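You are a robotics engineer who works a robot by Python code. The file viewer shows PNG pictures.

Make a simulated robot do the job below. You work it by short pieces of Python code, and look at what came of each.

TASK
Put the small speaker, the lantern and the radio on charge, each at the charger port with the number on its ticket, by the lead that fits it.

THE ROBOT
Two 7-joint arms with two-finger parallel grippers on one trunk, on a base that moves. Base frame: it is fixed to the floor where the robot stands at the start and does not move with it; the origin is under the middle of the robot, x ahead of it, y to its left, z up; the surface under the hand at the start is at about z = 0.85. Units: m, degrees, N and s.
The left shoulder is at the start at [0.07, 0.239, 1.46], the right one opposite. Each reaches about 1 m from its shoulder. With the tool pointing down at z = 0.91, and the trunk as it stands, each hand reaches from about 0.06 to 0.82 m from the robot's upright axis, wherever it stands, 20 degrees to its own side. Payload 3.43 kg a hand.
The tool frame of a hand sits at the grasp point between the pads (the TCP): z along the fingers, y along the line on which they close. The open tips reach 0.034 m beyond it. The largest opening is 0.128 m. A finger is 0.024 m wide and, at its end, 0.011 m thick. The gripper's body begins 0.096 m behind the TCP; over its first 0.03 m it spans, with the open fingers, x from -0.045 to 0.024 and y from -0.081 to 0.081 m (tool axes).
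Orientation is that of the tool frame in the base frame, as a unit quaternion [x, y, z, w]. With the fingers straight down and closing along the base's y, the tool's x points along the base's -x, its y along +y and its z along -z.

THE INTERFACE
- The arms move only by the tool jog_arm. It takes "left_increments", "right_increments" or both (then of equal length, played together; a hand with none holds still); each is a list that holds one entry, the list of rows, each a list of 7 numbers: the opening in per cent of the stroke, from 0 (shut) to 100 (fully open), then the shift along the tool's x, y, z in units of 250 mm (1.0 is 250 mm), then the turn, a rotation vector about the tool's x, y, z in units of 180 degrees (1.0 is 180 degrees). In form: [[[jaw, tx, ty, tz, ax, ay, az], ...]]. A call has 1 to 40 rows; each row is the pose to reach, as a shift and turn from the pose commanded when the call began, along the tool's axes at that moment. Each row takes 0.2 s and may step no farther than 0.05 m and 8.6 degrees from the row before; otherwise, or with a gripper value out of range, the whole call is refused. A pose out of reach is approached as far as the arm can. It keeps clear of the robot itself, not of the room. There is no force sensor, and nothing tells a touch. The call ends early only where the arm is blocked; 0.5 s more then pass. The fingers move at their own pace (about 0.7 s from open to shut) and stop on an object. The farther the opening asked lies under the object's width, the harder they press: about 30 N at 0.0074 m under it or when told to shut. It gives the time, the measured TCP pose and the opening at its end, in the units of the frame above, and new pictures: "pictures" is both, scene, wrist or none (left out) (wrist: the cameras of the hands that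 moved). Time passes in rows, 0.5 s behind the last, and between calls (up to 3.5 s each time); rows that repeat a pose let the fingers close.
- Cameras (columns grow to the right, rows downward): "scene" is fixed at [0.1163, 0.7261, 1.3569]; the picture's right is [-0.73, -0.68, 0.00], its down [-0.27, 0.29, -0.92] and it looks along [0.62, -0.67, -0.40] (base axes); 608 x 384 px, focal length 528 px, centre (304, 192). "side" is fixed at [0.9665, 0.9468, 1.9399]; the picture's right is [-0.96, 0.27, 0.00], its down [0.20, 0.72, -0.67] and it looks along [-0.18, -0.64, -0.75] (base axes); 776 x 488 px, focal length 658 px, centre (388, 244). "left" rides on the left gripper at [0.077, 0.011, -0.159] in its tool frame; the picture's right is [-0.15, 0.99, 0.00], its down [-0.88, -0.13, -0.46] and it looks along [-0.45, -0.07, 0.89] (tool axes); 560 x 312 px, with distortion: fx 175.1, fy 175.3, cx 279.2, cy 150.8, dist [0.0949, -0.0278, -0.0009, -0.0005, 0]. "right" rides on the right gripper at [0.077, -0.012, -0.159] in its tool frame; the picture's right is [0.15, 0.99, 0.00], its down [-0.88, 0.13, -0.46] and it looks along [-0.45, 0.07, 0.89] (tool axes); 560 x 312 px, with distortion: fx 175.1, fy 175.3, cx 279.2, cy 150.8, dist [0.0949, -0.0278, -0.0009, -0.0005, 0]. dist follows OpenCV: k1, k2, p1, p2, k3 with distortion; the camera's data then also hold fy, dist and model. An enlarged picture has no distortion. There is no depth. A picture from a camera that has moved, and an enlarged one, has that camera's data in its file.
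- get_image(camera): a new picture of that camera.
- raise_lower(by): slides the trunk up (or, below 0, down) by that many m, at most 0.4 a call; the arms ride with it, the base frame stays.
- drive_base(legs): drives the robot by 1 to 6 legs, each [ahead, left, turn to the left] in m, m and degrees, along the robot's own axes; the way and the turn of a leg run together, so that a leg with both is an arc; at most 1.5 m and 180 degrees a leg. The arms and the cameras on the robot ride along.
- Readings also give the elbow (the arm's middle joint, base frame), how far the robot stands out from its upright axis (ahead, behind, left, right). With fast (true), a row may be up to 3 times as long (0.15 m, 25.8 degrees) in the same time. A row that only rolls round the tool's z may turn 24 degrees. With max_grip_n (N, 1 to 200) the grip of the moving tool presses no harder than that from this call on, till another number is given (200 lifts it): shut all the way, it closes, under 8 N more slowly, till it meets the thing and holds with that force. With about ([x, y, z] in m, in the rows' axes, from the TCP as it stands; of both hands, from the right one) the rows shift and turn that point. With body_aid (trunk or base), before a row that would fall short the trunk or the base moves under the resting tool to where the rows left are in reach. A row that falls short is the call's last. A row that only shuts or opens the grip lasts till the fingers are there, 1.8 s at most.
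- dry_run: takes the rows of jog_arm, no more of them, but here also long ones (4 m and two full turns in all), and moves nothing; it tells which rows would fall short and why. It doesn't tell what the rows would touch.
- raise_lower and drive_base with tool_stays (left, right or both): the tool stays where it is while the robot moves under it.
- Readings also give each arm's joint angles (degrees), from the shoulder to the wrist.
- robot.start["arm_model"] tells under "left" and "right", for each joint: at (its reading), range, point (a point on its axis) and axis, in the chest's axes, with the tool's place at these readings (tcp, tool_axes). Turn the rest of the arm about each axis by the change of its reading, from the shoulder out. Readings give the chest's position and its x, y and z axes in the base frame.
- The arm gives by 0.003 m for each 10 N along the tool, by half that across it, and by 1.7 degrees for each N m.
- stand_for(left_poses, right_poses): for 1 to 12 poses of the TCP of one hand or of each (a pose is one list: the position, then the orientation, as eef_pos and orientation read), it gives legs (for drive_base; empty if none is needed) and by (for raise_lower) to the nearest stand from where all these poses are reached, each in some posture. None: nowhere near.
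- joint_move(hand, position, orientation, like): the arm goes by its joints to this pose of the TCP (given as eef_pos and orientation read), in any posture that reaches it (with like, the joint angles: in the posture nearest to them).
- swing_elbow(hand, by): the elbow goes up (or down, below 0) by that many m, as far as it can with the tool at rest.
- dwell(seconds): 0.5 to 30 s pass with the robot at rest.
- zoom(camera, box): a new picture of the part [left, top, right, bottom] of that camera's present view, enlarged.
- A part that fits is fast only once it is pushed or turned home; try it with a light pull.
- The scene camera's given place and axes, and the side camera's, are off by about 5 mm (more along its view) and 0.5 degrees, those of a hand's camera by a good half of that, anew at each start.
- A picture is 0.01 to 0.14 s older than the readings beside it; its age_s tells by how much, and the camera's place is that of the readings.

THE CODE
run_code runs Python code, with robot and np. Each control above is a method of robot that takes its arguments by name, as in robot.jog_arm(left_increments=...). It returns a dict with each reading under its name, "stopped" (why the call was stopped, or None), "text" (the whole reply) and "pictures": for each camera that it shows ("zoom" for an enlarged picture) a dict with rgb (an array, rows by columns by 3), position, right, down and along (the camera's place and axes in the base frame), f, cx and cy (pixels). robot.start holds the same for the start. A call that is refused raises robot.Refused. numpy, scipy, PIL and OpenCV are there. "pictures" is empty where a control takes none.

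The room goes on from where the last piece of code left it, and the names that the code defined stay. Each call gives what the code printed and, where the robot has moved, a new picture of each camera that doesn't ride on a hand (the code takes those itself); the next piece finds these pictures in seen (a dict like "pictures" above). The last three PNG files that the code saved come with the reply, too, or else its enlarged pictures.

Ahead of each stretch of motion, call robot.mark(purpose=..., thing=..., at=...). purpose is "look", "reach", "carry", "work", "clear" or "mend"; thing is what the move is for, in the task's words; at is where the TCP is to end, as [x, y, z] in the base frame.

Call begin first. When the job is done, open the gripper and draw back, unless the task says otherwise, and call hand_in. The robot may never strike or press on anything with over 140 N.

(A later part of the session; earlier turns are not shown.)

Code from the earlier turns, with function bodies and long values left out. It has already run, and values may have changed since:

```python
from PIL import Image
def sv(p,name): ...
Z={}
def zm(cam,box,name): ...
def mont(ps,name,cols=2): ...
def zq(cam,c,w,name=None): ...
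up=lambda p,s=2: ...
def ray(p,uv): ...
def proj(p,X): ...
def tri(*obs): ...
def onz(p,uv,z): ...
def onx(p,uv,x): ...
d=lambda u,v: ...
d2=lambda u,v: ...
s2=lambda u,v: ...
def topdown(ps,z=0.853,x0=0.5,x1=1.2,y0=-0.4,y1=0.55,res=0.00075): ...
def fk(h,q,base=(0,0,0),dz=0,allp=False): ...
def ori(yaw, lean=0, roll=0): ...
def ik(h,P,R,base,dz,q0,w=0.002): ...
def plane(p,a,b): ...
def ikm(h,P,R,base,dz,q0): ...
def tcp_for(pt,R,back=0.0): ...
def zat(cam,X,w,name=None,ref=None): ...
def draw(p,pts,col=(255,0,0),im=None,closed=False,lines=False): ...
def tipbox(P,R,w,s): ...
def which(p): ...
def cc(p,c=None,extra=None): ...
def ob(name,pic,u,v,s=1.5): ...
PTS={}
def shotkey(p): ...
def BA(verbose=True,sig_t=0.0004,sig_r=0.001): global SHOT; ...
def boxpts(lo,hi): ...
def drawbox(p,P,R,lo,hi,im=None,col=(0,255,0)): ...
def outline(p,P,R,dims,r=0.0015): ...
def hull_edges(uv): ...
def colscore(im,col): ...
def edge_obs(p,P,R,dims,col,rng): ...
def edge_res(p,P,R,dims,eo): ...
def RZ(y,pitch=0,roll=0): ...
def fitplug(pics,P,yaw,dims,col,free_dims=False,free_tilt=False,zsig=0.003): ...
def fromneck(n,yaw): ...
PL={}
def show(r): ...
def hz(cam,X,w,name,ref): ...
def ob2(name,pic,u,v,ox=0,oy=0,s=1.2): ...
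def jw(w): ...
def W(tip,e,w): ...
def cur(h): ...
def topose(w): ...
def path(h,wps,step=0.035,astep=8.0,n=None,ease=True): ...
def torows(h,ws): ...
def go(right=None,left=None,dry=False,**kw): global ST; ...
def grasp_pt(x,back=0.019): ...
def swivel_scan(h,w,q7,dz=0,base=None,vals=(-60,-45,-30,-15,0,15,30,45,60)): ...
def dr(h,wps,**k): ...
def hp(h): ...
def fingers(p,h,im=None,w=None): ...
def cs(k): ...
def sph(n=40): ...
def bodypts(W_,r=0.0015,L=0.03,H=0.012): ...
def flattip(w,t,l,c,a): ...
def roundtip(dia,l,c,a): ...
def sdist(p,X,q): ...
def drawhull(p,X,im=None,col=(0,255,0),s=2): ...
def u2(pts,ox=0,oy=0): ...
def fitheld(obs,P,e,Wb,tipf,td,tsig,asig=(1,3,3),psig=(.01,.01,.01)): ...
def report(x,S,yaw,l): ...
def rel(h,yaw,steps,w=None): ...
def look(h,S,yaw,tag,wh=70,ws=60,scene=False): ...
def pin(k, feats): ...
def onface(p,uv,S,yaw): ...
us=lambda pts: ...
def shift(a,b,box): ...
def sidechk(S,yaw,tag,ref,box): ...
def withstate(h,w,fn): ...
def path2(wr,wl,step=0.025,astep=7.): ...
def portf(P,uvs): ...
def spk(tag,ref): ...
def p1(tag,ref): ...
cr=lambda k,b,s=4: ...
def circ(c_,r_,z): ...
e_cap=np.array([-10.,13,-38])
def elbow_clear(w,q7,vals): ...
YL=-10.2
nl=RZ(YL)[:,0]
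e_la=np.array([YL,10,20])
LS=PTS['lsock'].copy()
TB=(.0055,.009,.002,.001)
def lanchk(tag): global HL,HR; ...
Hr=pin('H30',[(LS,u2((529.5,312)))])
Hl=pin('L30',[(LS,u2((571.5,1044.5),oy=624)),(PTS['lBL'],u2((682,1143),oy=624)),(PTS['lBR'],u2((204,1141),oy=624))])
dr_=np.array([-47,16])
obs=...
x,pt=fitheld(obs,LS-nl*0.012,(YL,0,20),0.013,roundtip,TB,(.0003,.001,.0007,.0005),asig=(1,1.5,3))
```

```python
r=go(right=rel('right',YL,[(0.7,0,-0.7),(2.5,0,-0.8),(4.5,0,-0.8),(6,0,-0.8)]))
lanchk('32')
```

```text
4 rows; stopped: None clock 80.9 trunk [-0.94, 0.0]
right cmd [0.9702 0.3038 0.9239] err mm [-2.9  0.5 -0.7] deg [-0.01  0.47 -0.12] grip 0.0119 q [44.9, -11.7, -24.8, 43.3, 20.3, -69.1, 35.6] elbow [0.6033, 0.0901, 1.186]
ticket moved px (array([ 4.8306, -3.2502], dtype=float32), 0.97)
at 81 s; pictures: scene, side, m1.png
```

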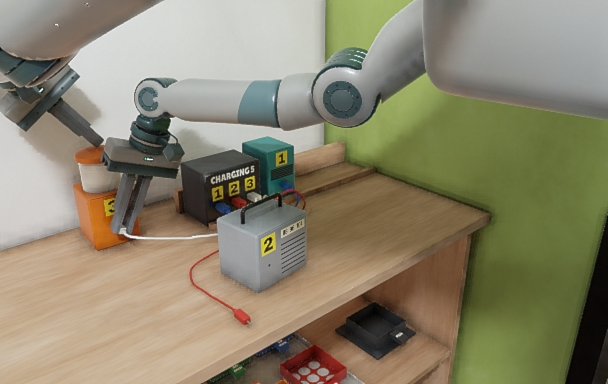

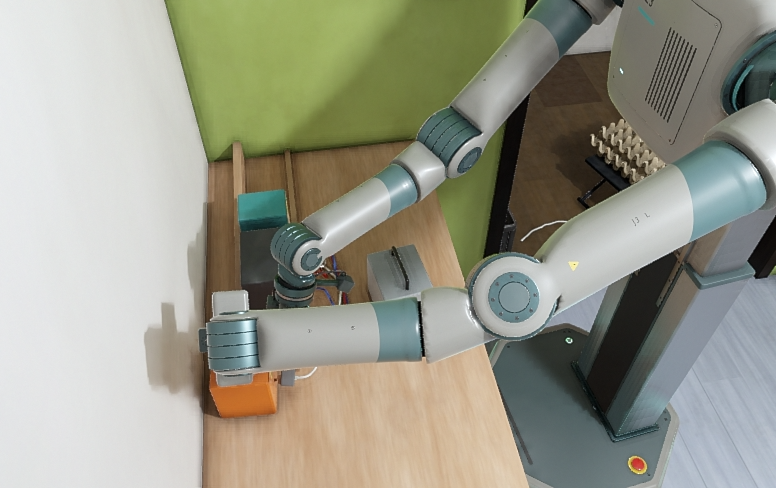

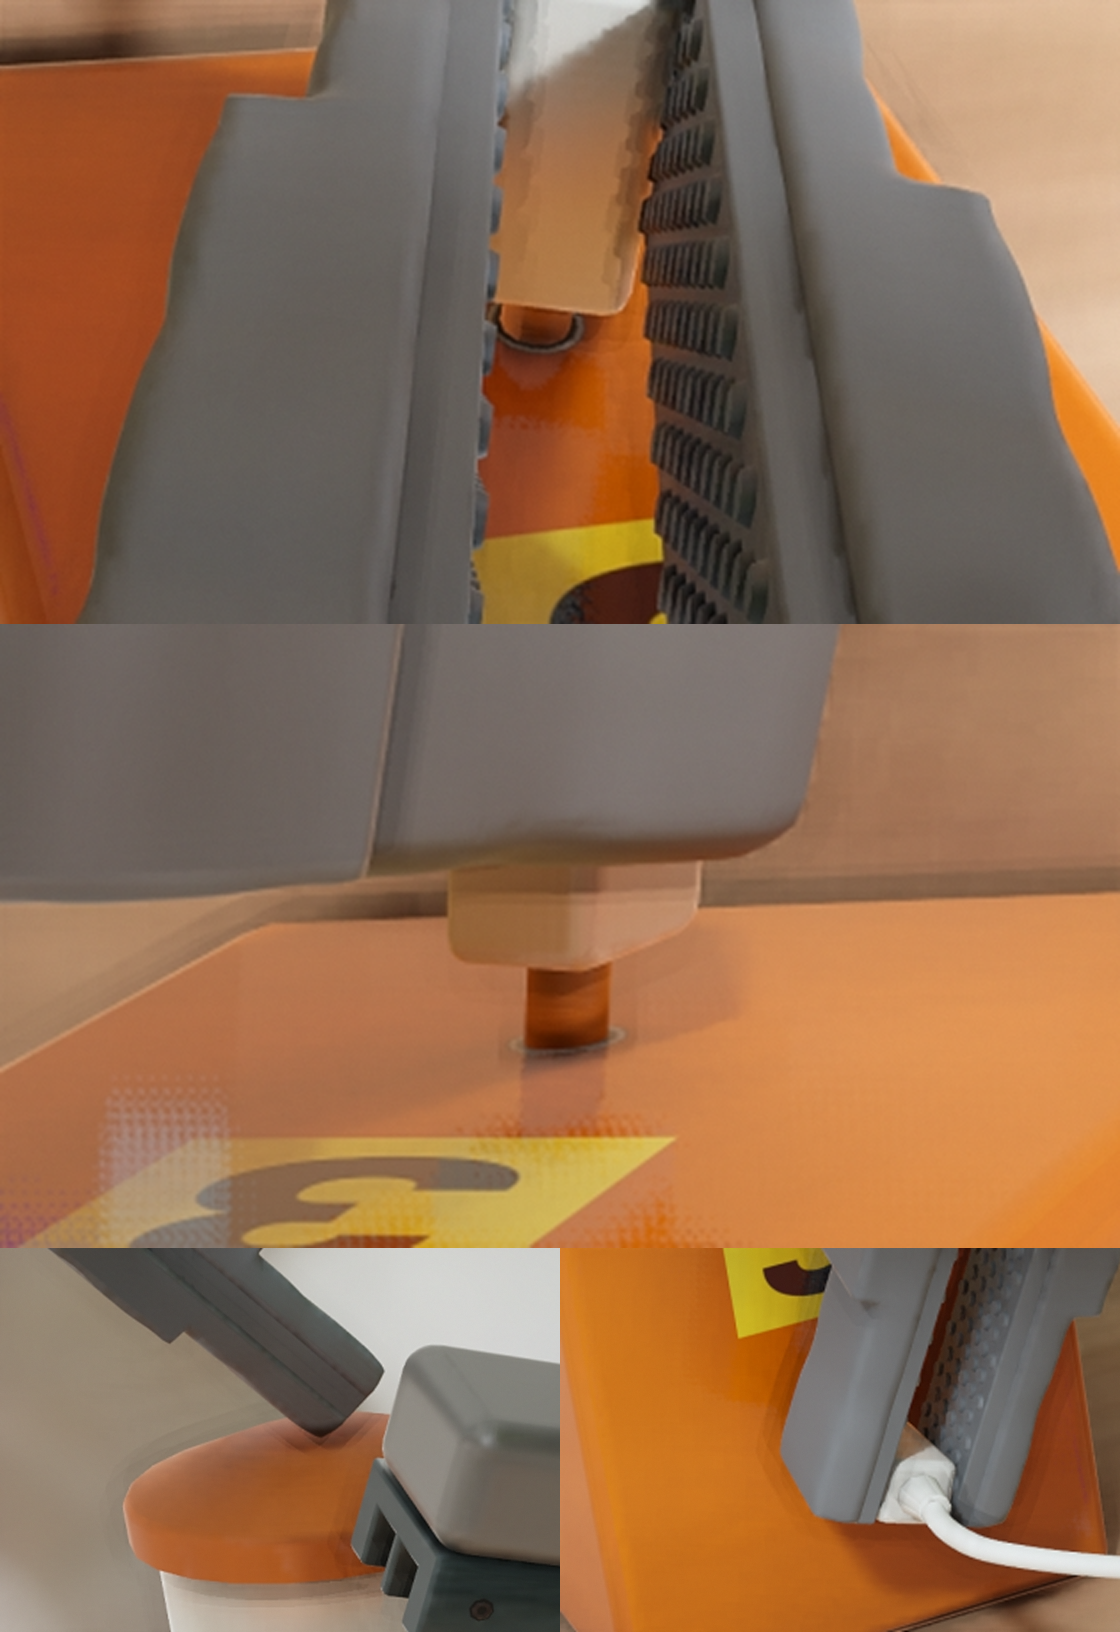

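```python
r=go(right=rel('right',YL,[(2,0,0),(4,0,0),(6,0,0),(7.5,0,0)]))
lanchk('33')
```

```text
4 rows; stopped: None clock 82.2 trunk [-0.94, 0.0]
right cmd [0.9776 0.3024 0.9239] err mm [-4.1  1.   0.1] deg [0.11 0.67 0.04] grip 0.0119 q [46.4, -12.1, -24.4, 40.3, 20.9, -67.8, 34.6] elbow [0.6152, 0.093, 1.1956]
ticket moved px (array([-2.8969, -5.2257], dtype=float32), 0.92)
at 82 s; pictures: scene, side, m1.png
```

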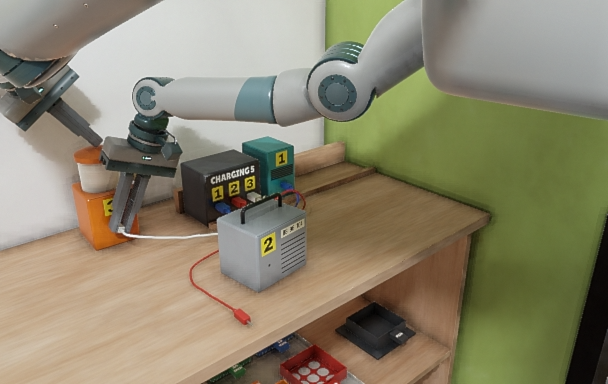

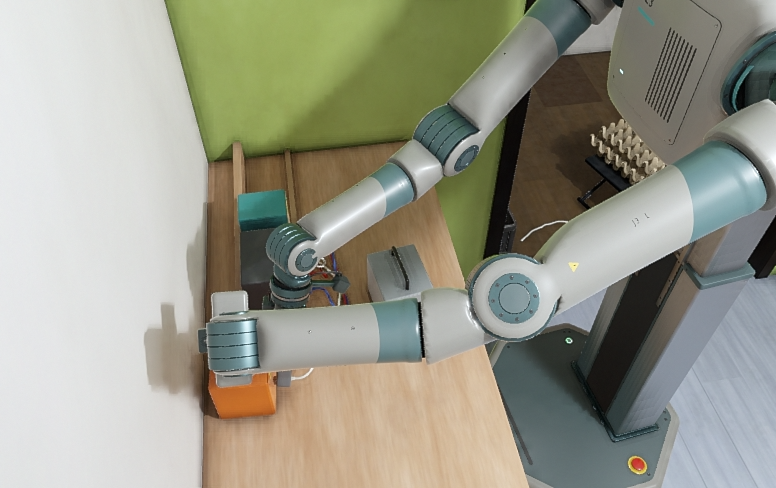

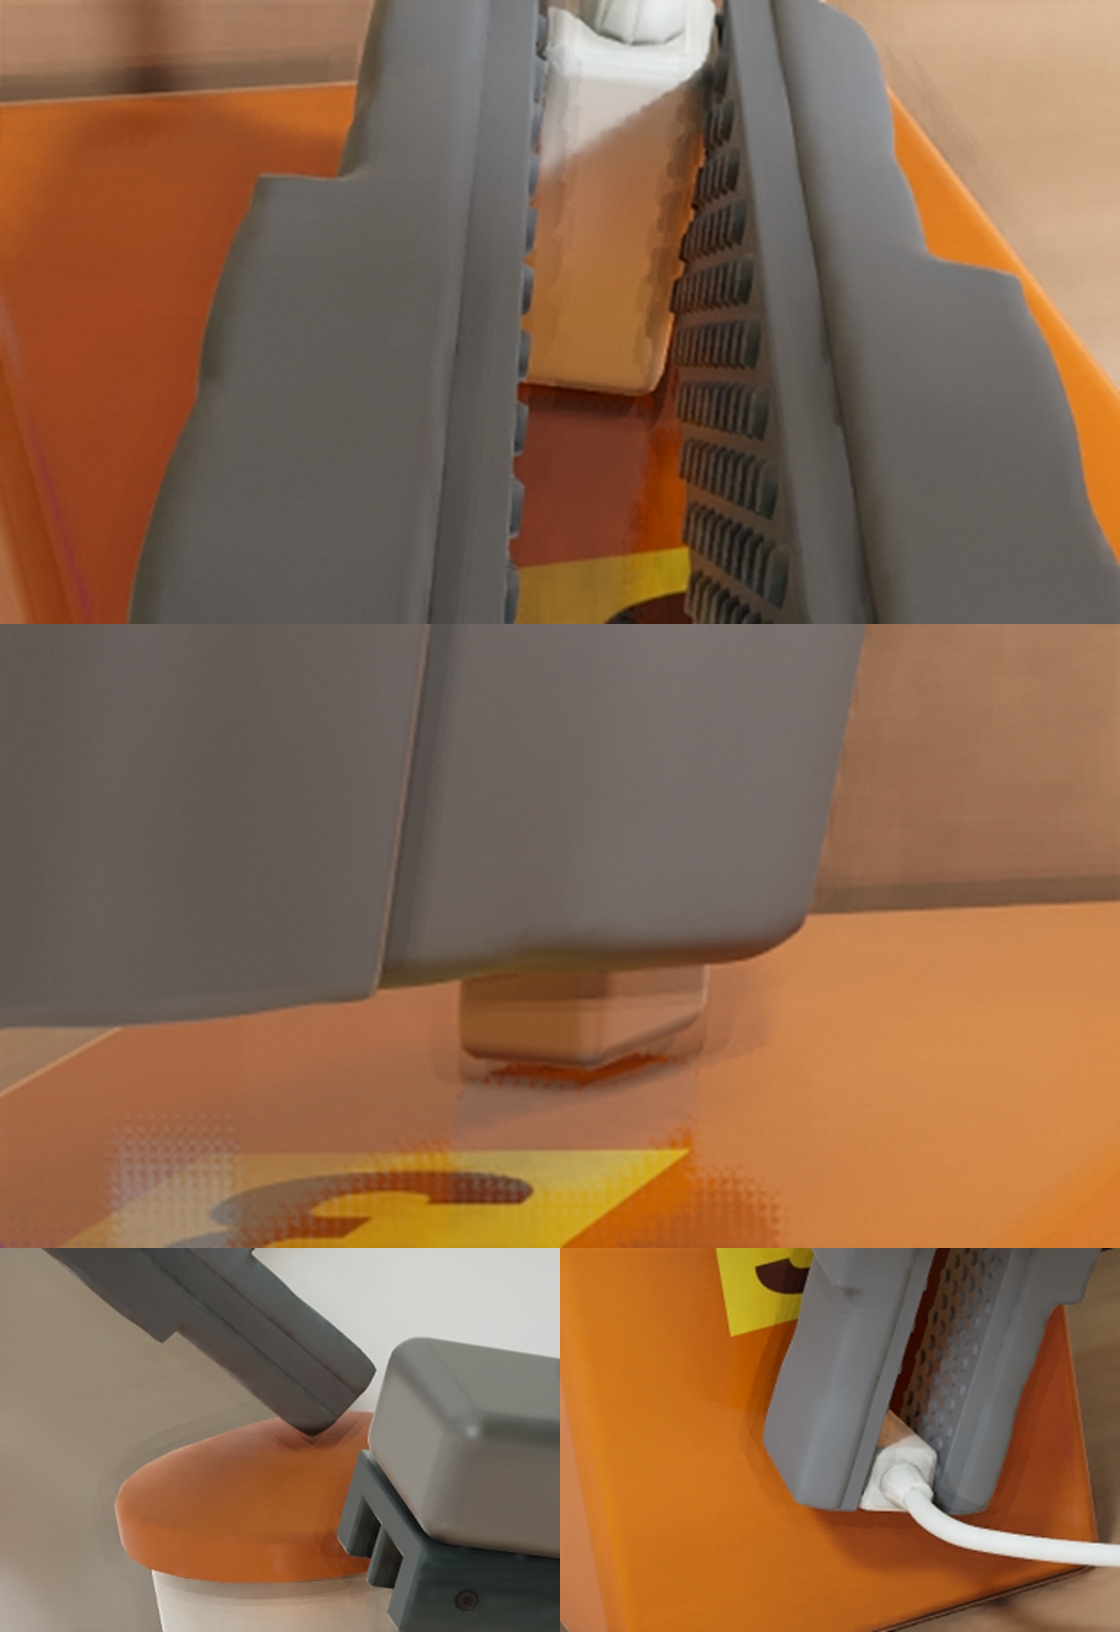

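```python
r=go(right=rel('right',YL,[(0,0,0),(1.2,0,0),(2.2,0,0)]),left=rel('left',YL,[(0,0,-2),(0,0,-2),(0,0,-2)]))
lanchk('34')
def gapL(a,b):
    p=shift(Z[a],Z[b],(225,185,360,226))[0]; t=shift(Z[a],Z[b],(60,255,350,310))[0]
    print('plug',p,'ticket',t,'plug-ticket mm (down=in)',((p-t)*0.126).round(2))
gapL('L33','L34')
```

```text
3 rows; stopped: None clock 83.2 trunk [-0.94, 0.0]
right cmd [0.9798 0.302  0.9239] err mm [-6.1  1.7 -1. ] deg [0.09 0.63 0.26] grip 0.0119 q [47.0, -12.2, -24.2, 39.1, 21.2, -67.4, 34.1] elbow [0.6126, 0.0934, 1.1971]
left cmd [1.0492 0.3157 1.065 ] err mm [ 3.4 -0.5  6.3] deg [-0.48 -0.59  0.19] grip 0.0002 q [66.5, 9.5, -51.9, 29.1, 88.8, -69.9, -1.2] elbow [0.6908, 0.5163, 1.3084]
ticket moved px (array([-3.1821, -5.3415], dtype=float32), 0.92)
plug [ 2.5366 10.5229] ticket [10.5973  2.    ] plug-ticket mm (down=in) [-1.02  1.07]
at 83 s; pictures: scene, side, m1.png
```

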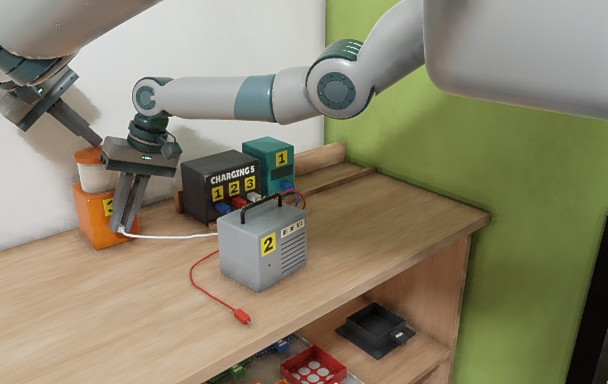

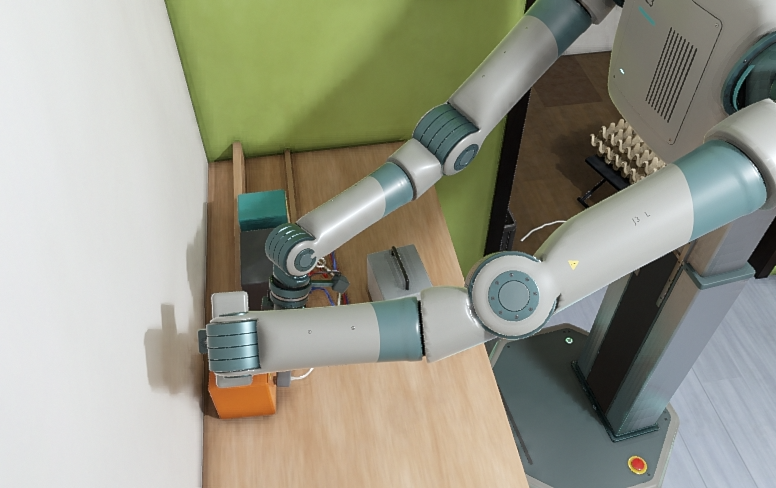

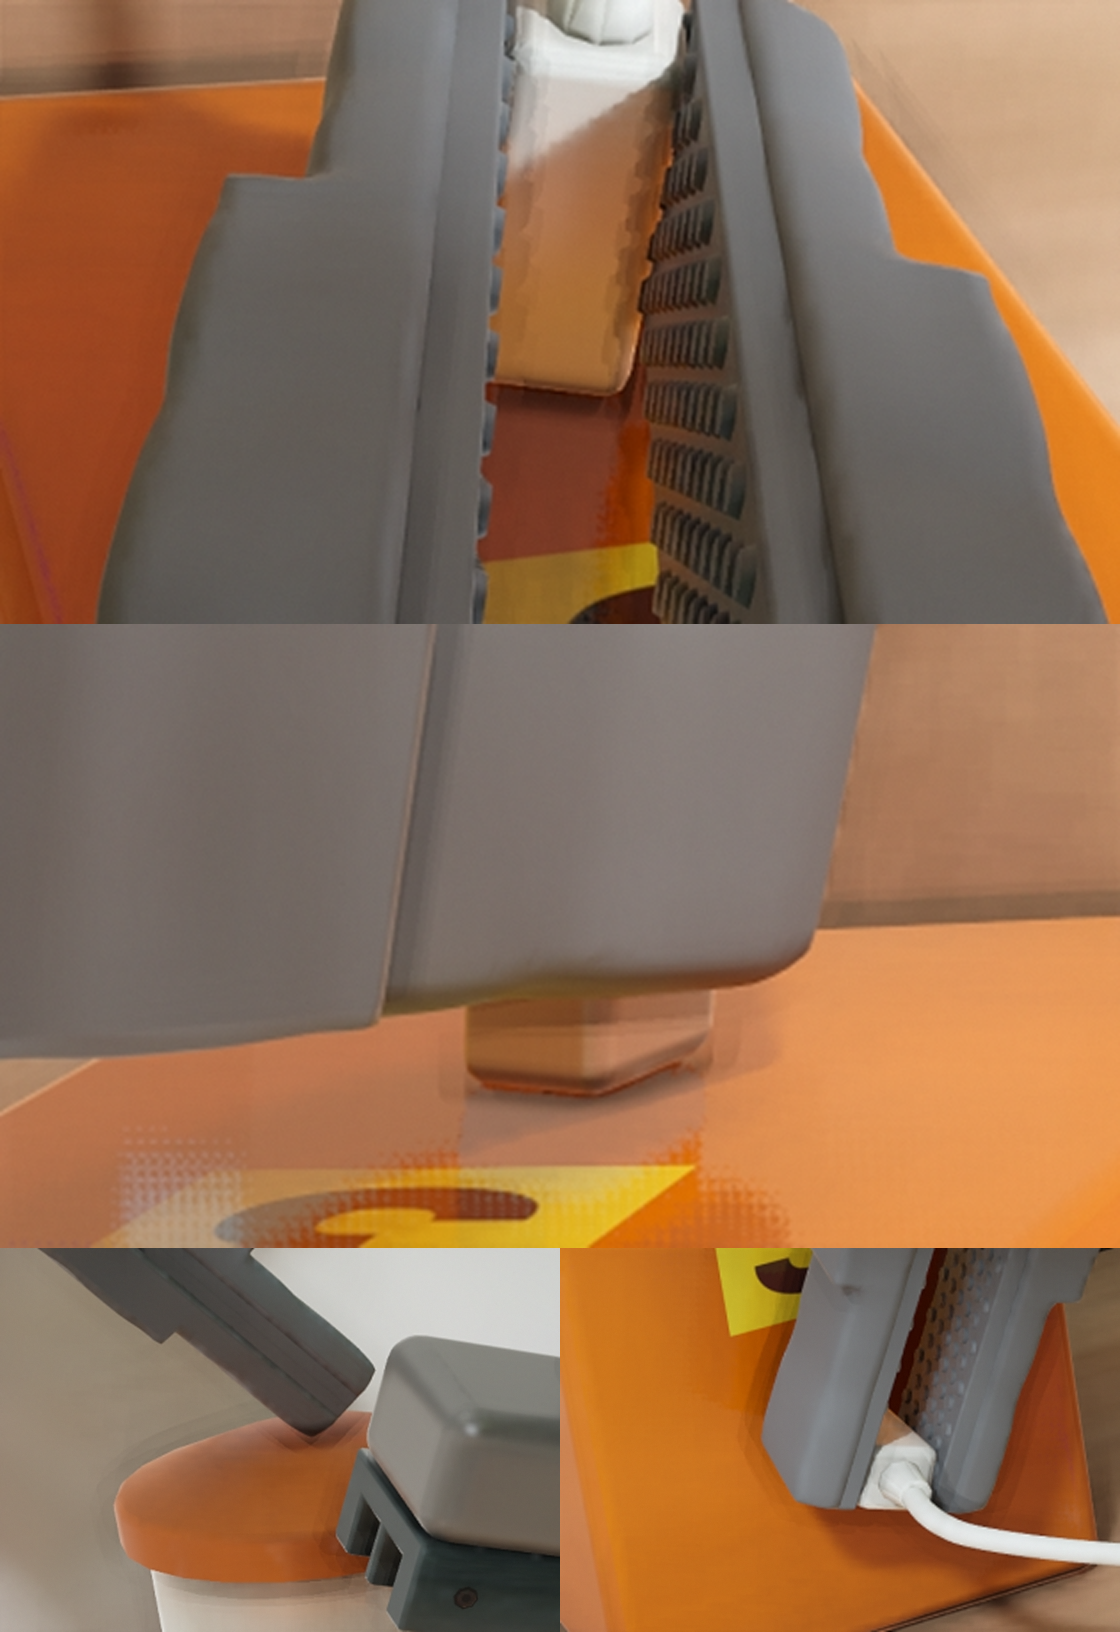

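```python
def gapL(a,b):
    p=shift(Z[a],Z[b],(228,200,362,238))[0]; t=shift(Z[a],Z[b],(105,262,355,296))[0]
    print('plug',p,'ticket',t,'plug-ticket mm (down=in)',((p-t)*0.126).round(2))
r=go(right=rel('right',YL,[(1.6,0,0)]))
lanchk('35'); gapL('L34','L35')
```

```text
1 rows; stopped: None clock 83.7 trunk [-0.94, 0.0]
right cmd [0.9813 0.3018 0.9239] err mm [-5.   1.3  1.1] deg [0.29 0.8  0.56] grip 0.0119 q [47.4, -12.3, -24.1, 38.1, 21.5, -67.1, 33.6] elbow [0.619, 0.0963, 1.1995]
ticket moved px (array([-6.0425, -7.1225], dtype=float32), 0.92)
plug [-14.0013  16.6066] ticket [-13.5507  16.    ] plug-ticket mm (down=in) [-0.06  0.08]
at 84 s; pictures: scene, side, m1.png
```

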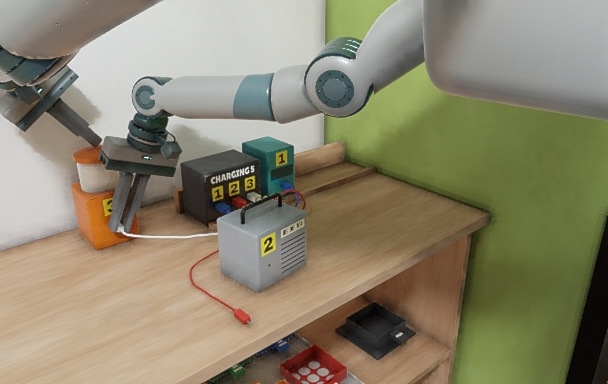

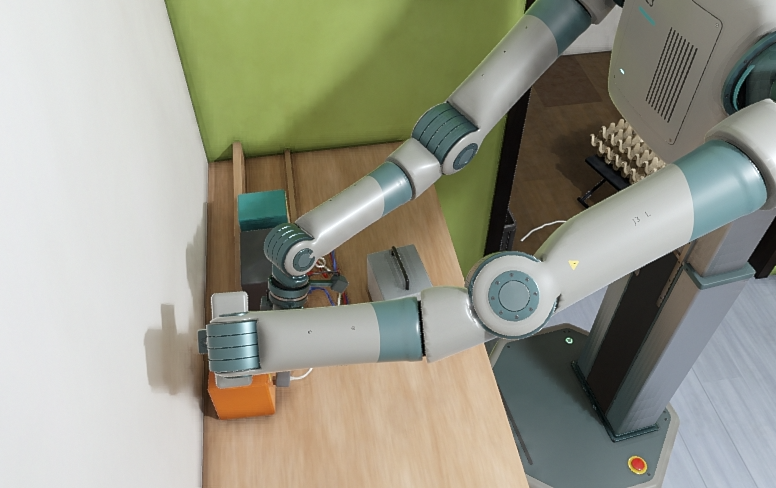

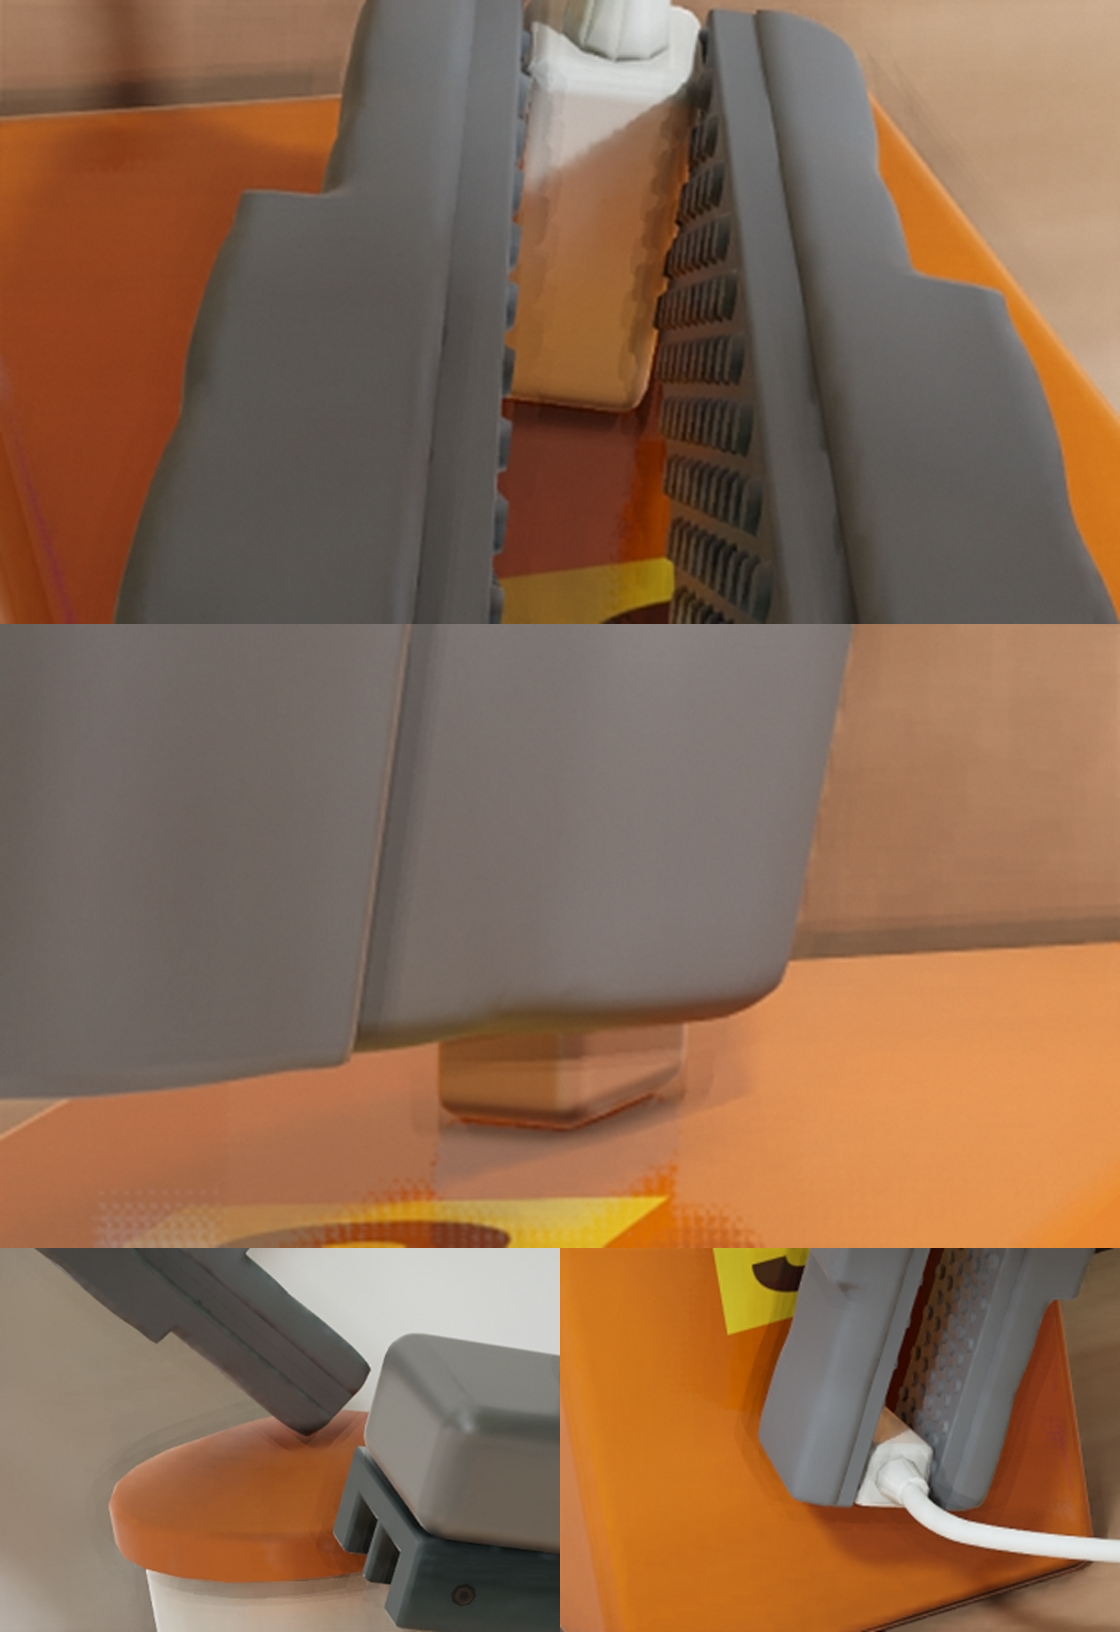

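```python
r=go(right=rel('right',YL,[(-3,0,0),(-5.5,0,0)]))
lanchk('36'); gapL('L34','L36')
a=zat('scene',(0.645,0.3,0.856),70,'rAs2'); b=zat('side',(0.645,0.3,0.856),90,'rAd2'); c=zat('scene',(0.674,0.19,0.92),90,'S_ra2')
print('radio moved',shift(Z['S_ra'],c,(200,50,400,300)))
xr,i1=fitplug(['rAs2'],PL['rA'][:3],PL['rA'][3],(.03,.013,.012),'r',zsig=0.0002)
mont([i1[0],b],'m2.png'); Image.fromarray(up(c)).save('m3.png')
```

```text
2 rows; stopped: None clock 84.5 trunk [-0.94, 0.0]
right cmd [0.9759 0.3027 0.9239] err mm [0.2 0.5 0.8] deg [0.18 0.3  0.1 ] grip 0.0119 q [46.4, -12.0, -24.3, 40.3, 20.9, -67.5, 34.4] elbow [0.6131, 0.0931, 1.1928]
ticket moved px (array([-6.3068, -7.3172], dtype=float32), 0.91)
plug [-12.8934  14.9448] ticket [-13.7594  14.0362] plug-ticket mm (down=in) [0.11 0.11]
radio moved (array([-0.0007,  0.0143], dtype=float32), 0.95)
P [0.6272 0.3029 0.8551] yaw 170.8 dims [30. 13. 12.] tilt [-0.  0.] med res 0.88 [62]
at 84 s; pictures: scene, side, m1.png, m2.png, m3.png
```

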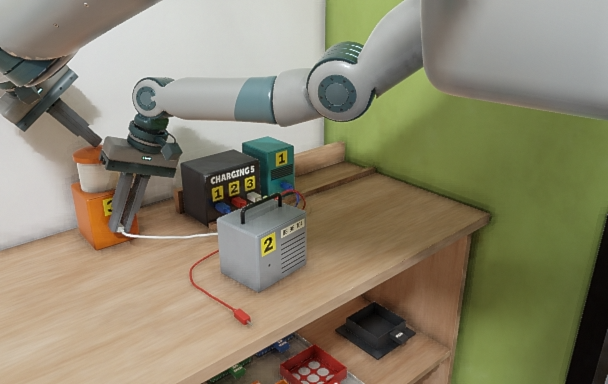

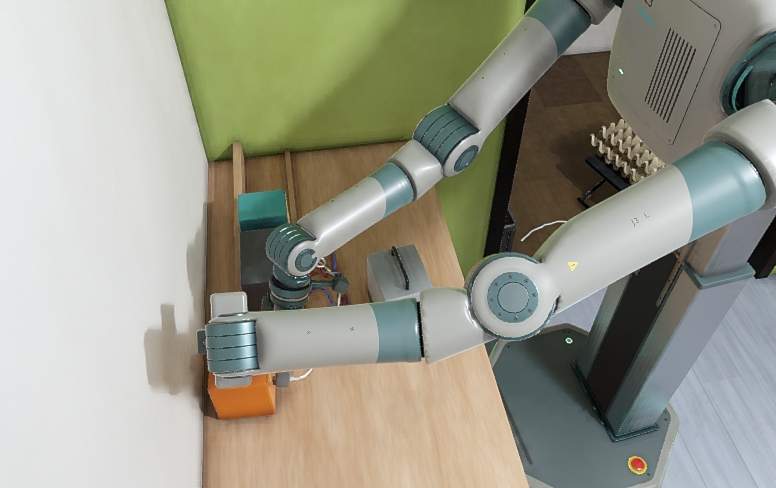

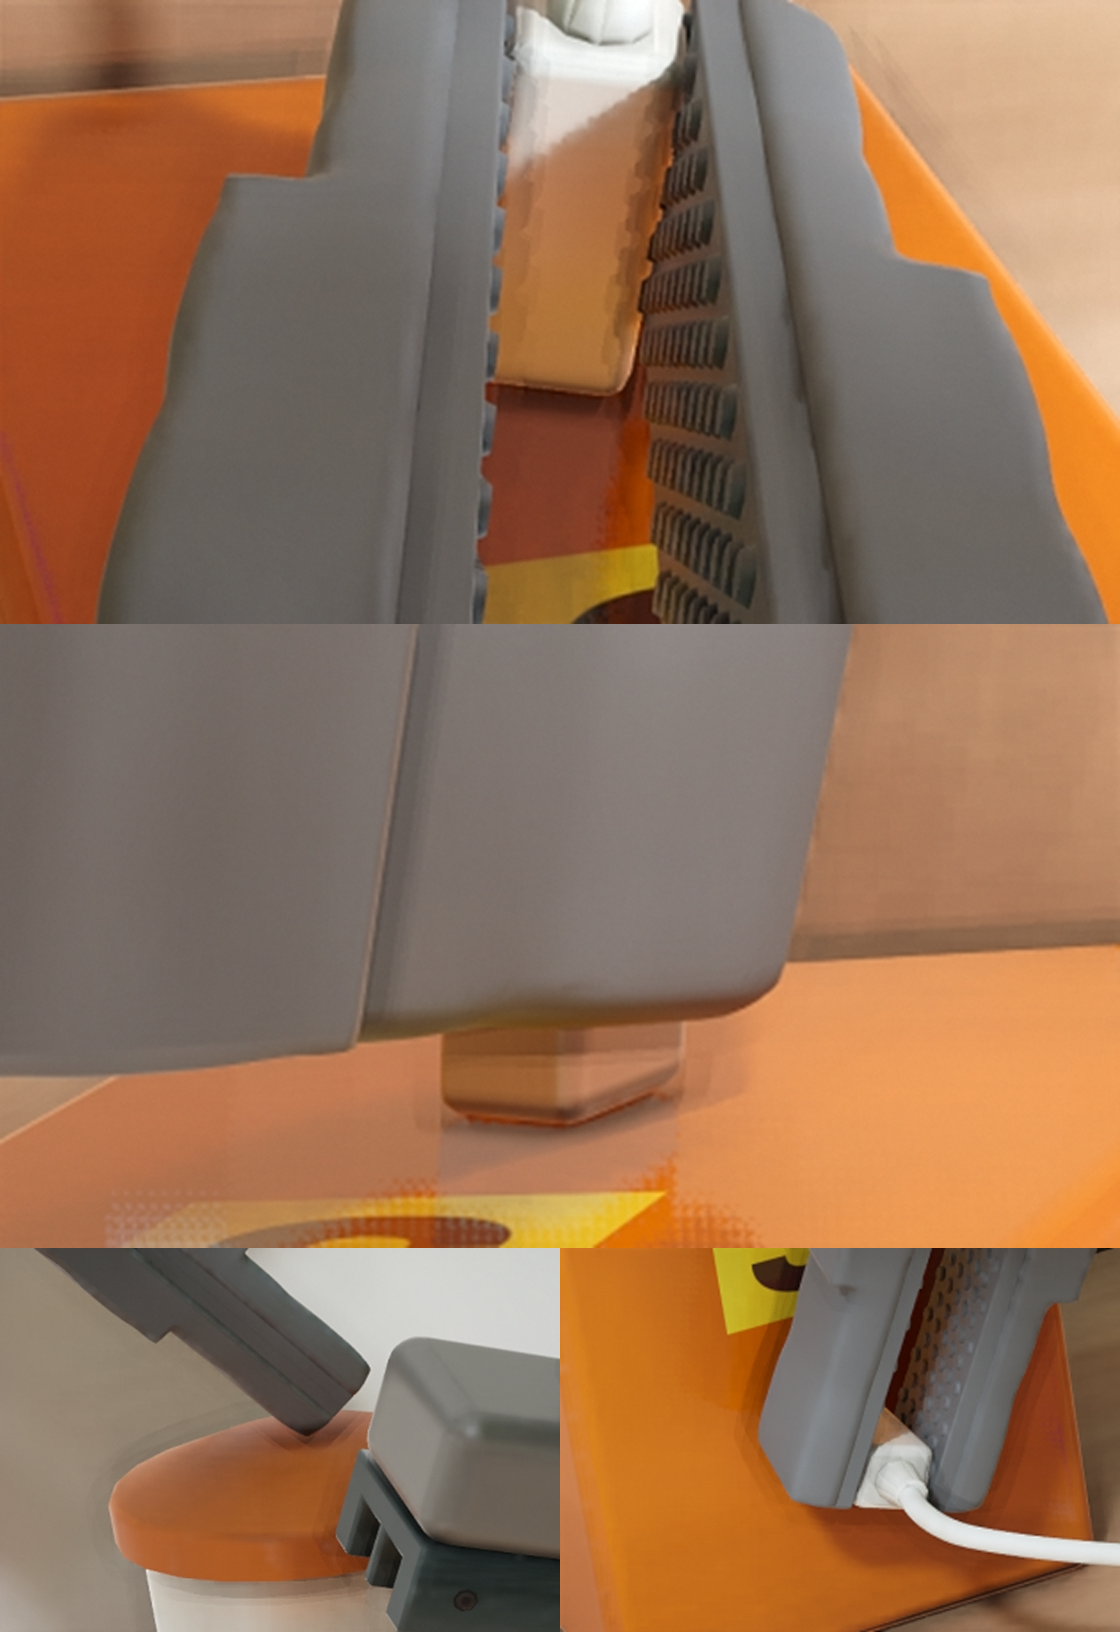

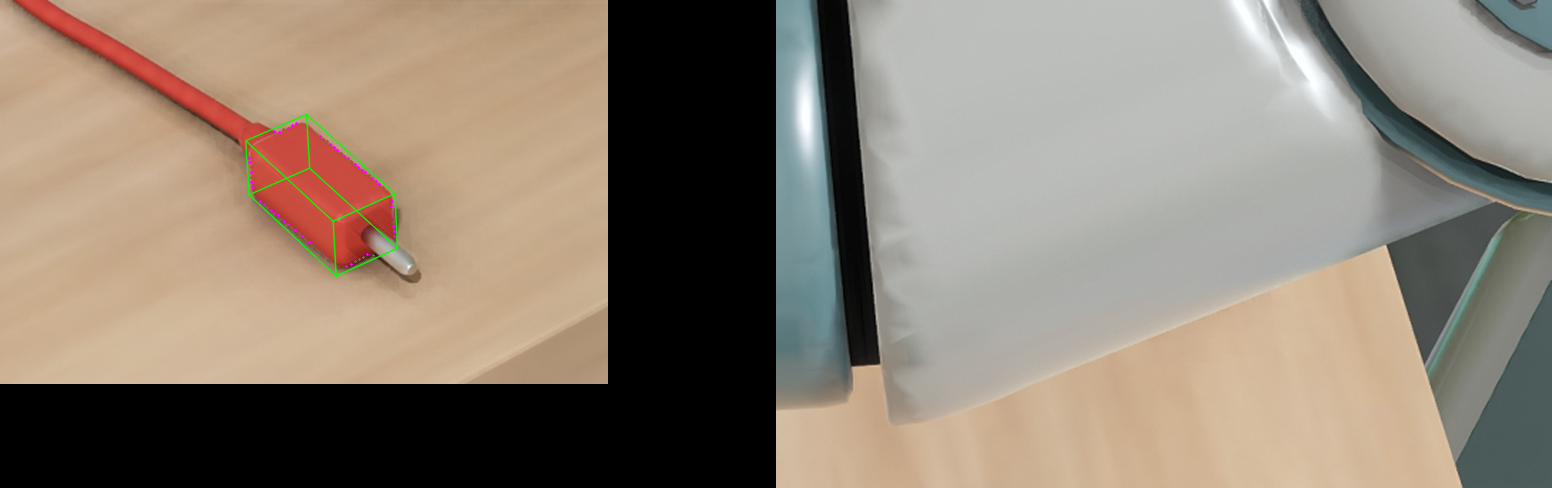

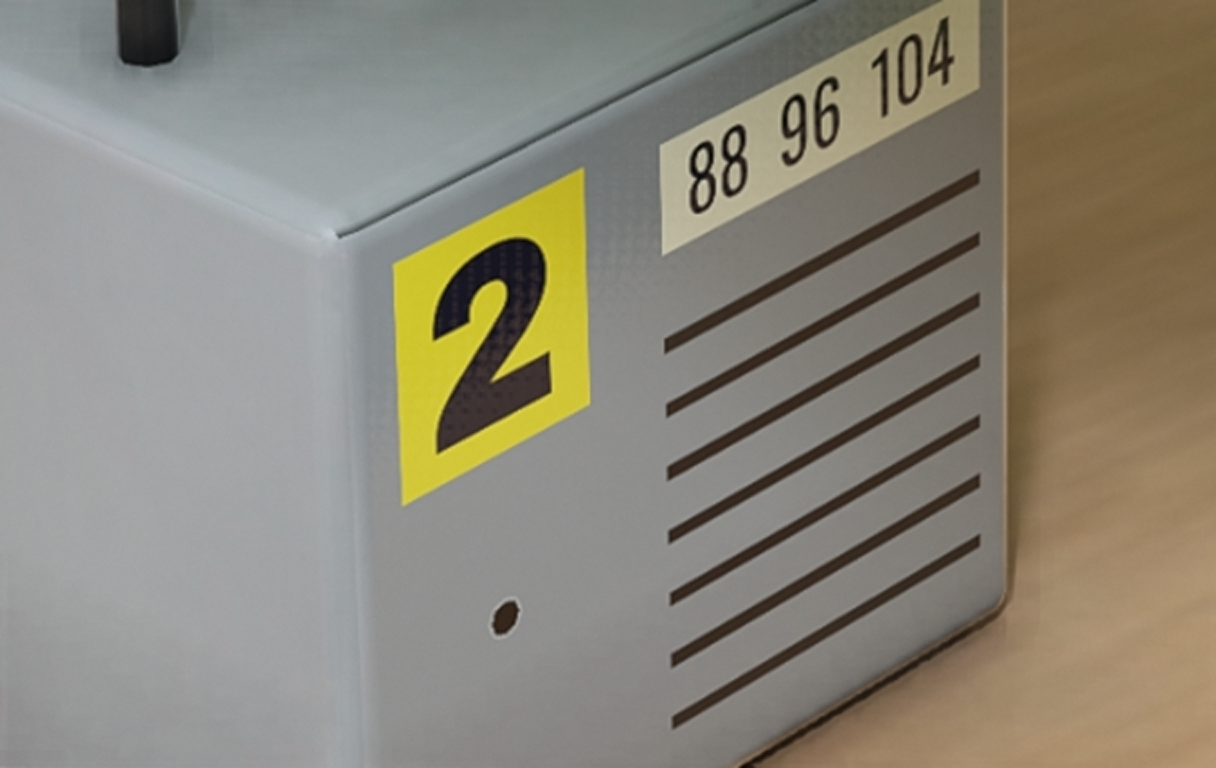

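```python
for n,a in [('rsock',(505.5,617.5)),('rTL',(393,264)),('rTR',(584,167)),('rBR',(590,404)),('rBL',(402,507)),('rdTL',(659,145)),('rdBL',(662,256)),('rdBR',(979,88))]: ob2(n,'S_ra2',*a)
YR=1.5; nr=RZ(YR)[:,0]; RS=PTS['rsock'].copy()
gP=grasp_pt(np.r_[0.6273,0.3022,0.8553,172.0],0.018); e_rA=np.array([172.0-360,10,0]); tP=np.r_[gP[:2],0.8526]; hP=tP-ori(*e_rA)[:,2]*0.022
cR=cur('right'); cL=cur('left'); az=-ori(*e_la)[:,2]
relR=[np.r_[cR[:6],0.026],W(cR[:3]+az*0.012,e_la,0.026),W(cR[:3]+az*0.028,e_la,0.026)]
relL=[np.r_[cL[:6],0.0],W(cL[:3]+[0.002,0,0.008],e_cap,0.0),W(cL[:3]+[0,0.004,0.025],e_cap,0.0)]
e_top=np.array([YR,5,38]); top=np.array([0.757,0.205,0.957+0.007])
wr=[W((0.92,0.26,0.965),(-7,9,24),0.015),W((0.83,0.195,1.01),(-2,6,33),0.0),W(top+[0.003,-0.012,0.028],e_top,0.0)]
wl=[W((0.98,0.37,1.075),(-35,12,-25),0.02),W((0.85,0.42,1.0),(-85,10,-8),0.028),W((0.72,0.36,0.91),(-150,10,0),0.028),W(hP,e_rA,0.028)]
pl_=withstate('left',relL[-1],lambda:path('left',wl)); pr=withstate('right',relR[-1],lambda:path('right',wr,n=16))
e_ra=np.array([YR,10,0]); preR=RS-nr*0.038; preR[2]=0.8918
backP=[W(tP,e_rA,0.02),W(hP,e_rA,0),W((0.632,0.285,0.888),(-135,10,0),0),W((0.62,0.25,0.892),(-75,10,0),0),W((0.622,0.218,0.892),(-22,10,0),0),W(preR,e_ra,0),W(preR+nr*0.025,e_ra,0)]
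print(len(pl_)); prr=pr+[pr[-1]]*(len(pl_)-len(pr)+5)+[W(top,e_top,0)]
r=go(right=relR+prr,left=relL+pl_+backP,dry=True)
for w in (W(hP,e_rA,0),): swivel_scan('left',w,-130,vals=(-45,-60,-75,-90))
swivel_scan('right',W(top,e_top,0),30,vals=(0,-20,-40,-60))
```

```text
25
35 rows: every row is in reach
[  21.   11.  -45.  100.   31. -114. -137.] err 0.0 elbow [0.465 0.531 1.073]
[  30.   18.  -60.  100.   44. -105. -125.] err 0.0 elbow [0.515 0.577 1.112]
[  41.   22.  -75.  100.   54.  -95. -117.] err 0.0 elbow [0.563 0.603 1.158]
[  51.   24.  -90.  100.   62.  -85. -110.] err 0.0 elbow [0.607 0.612 1.209]
[  13.   -7.    0.  103.   33. -108.   15.] err 0.0 elbow [0.423 0.043 1.054]
[ 16.  12. -20. 103.  50. -92.  32.] err 0.0 elbow [ 0.443 -0.084  1.064]
[ 25.  26. -40. 103.  61. -75.  44.] err 0.0 elbow [ 0.485 -0.176  1.113]
[ 37.  34. -60. 103.  68. -60.  52.] err 0.0 elbow [ 0.53  -0.228  1.175]
at 84 s; pictures: scene, side
```

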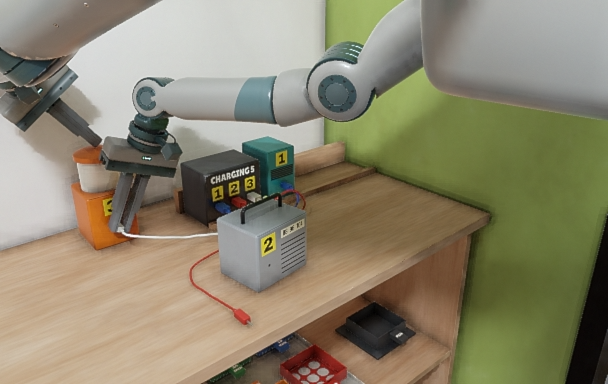

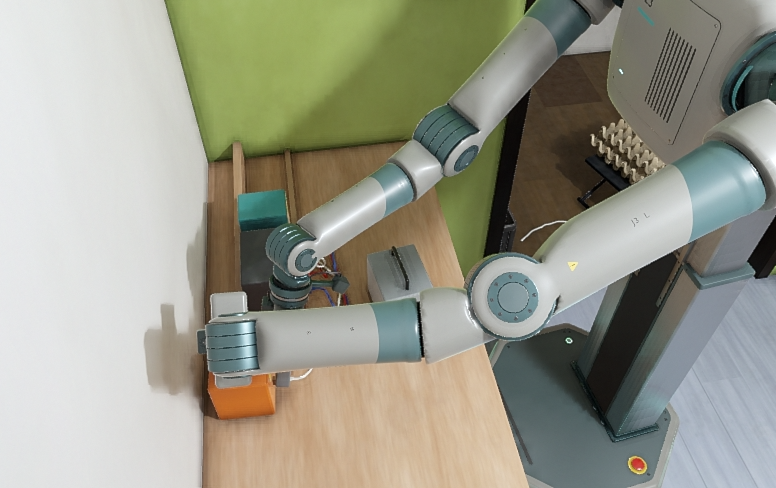

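```python
feet=[onz(cc(Z['ra_d']),uv,0.957) for uv in[(419,729-488),(357,580-488)]]; print('handle feet',feet,'back corner',onz(cc(Z['ra_d']),(327,783-488),0.956))
assert max(f[0] for f in feet)<0.732
robot.mark(purpose='clear',thing='white lead, lantern plug and the lantern',at=list(topose(relR[-1])[0]))
r=go(right=relR,left=relL)
robot.mark(purpose='reach',thing='red lead, radio plug (right hand goes to steady the radio)',at=list(topose(W(tP,e_rA,0))[0]))
r=go(right=path('right',wr,n=16),left=path('left',wl))
HL=hp('left'); HR=hp('right')
a=hz('left',gP+[-0.003,0,0.008],110,'L37',HL)
xB,i1=fitplug(['L37'],np.array([0.6273,0.3022,0.8553]),172,(.03,.013,.012),'r',zsig=0.00003)
c=zat('scene',gP+[0,0,0.015],80,'S37'); f=zat('scene',top+[0,0,0.01],110,'S37top')
mont([fingers(cc(a),'left',i1[0]),fingers(cc(c),'left'),fingers(cc(f),'right'),HR],'m1.png')
```

```text
handle feet [array([0.7239, 0.2204, 0.957 ]), array([0.7265, 0.1295, 0.957 ])] back corner [0.7707 0.2375 0.956 ]
3 rows; stopped: None clock 86.0 trunk [-0.94, 0.0]
right cmd [0.9695 0.2943 0.9498] err mm [ 0.5  0.3 -0.2] deg [-0.22 -0.13  0.11] grip 0.0261 q [44.0, -10.3, -24.7, 50.4, 19.9, -74.3, 36.6] elbow [0.6004, 0.0822, 1.1786]
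left cmd [1.0492 0.3197 1.09  ] err mm [1.4 0.2 0.6] deg [ 0.16 -0.06  0.05] grip 0.0002 q [66.7, 11.8, -52.1, 34.6, 87.7, -71.9, 3.1] elbow [0.6886, 0.5298, 1.3096]
25 rows; stopped: None clock 92.3 trunk [-0.94, 0.0]
right cmd [0.7576 0.1721 1.0187] err mm [ 0.   0.1 -0.8] deg [-0.09  0.15 -0.09] grip 0.0002 q [16.9, 8.5, -14.4, 106.6, 48.5, -99.5, 31.6] elbow [0.4454, -0.066, 1.0613]
left cmd [0.6548 0.2983 0.9077] err mm [-1.  -0.9 -0.2] deg [ 0.25 -0.01  0.38] grip 0.0277 q [53.9, 23.7, -93.0, 100.9, 63.1, -83.2, -107.8] elbow [0.6154, 0.6145, 1.2216]
P [0.6268 0.308  0.8553] yaw 163.8 dims [30. 13. 12.] tilt [0. 0.] med res 0.90 [34]
at 92 s; pictures: scene, side, m1.png
```

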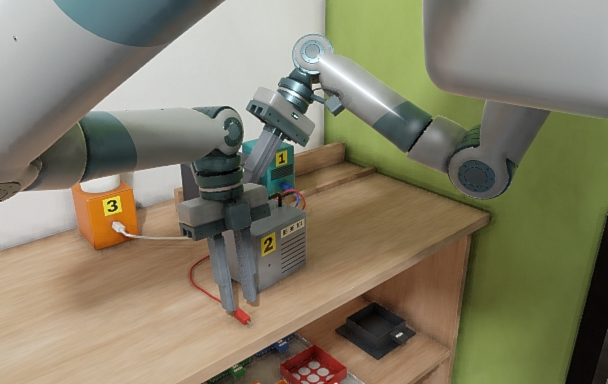

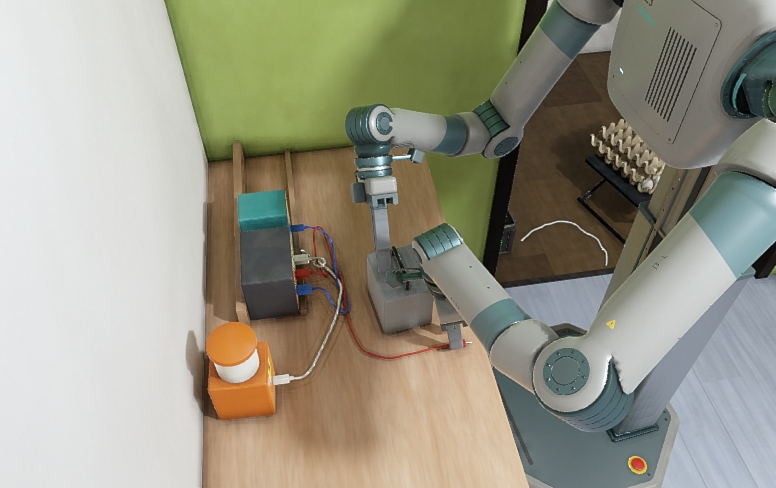

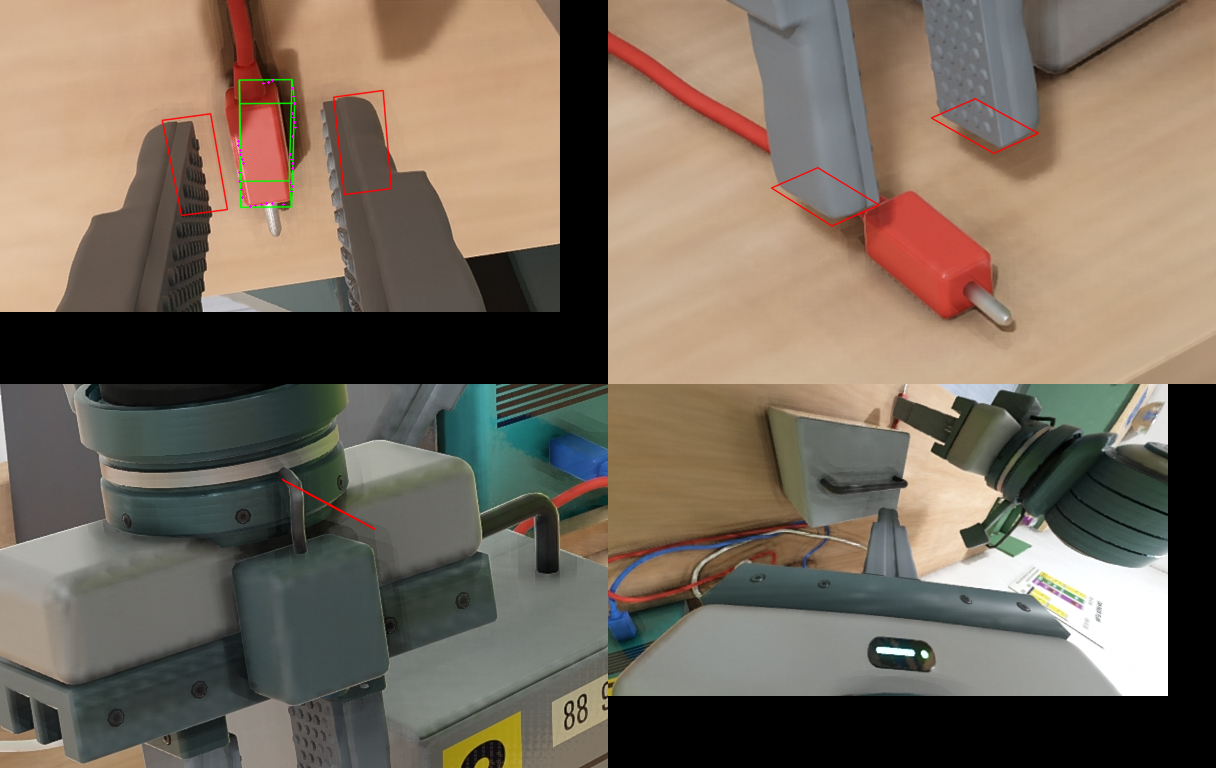

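```python
r=go(left=path('left',[W(tP+[0,0.0005,0],e_rA,0.024)],n=3)+[W(tP+[0,0.0005,0],e_rA,0)])
HL=hp('left'); a=hz('left',gP+[-0.008,0,0.003],94,'L38',HL); c=zat('scene',gP+[0,0,0.01],70,'S38')
f=zat('side',(0.84,0.13,0.87),260,'tmp'); e=zat('side',(0.85,0.03,0.87),120,'tmp2')
mont([a,fingers(cc(c),'left'),f,e],'m1.png')
```

```text
4 rows; stopped: None clock 93.8 trunk [-0.94, 0.0]
left cmd [0.651  0.2994 0.8861] err mm [-1.5 -0.3 -0.8] deg [ 0.11  0.11 -0.06] grip 0.012 q [52.3, 23.2, -93.9, 98.6, 61.7, -81.3, -109.1] elbow [0.6081, 0.6101, 1.2061]
at 94 s; pictures: scene, side, m1.png
```

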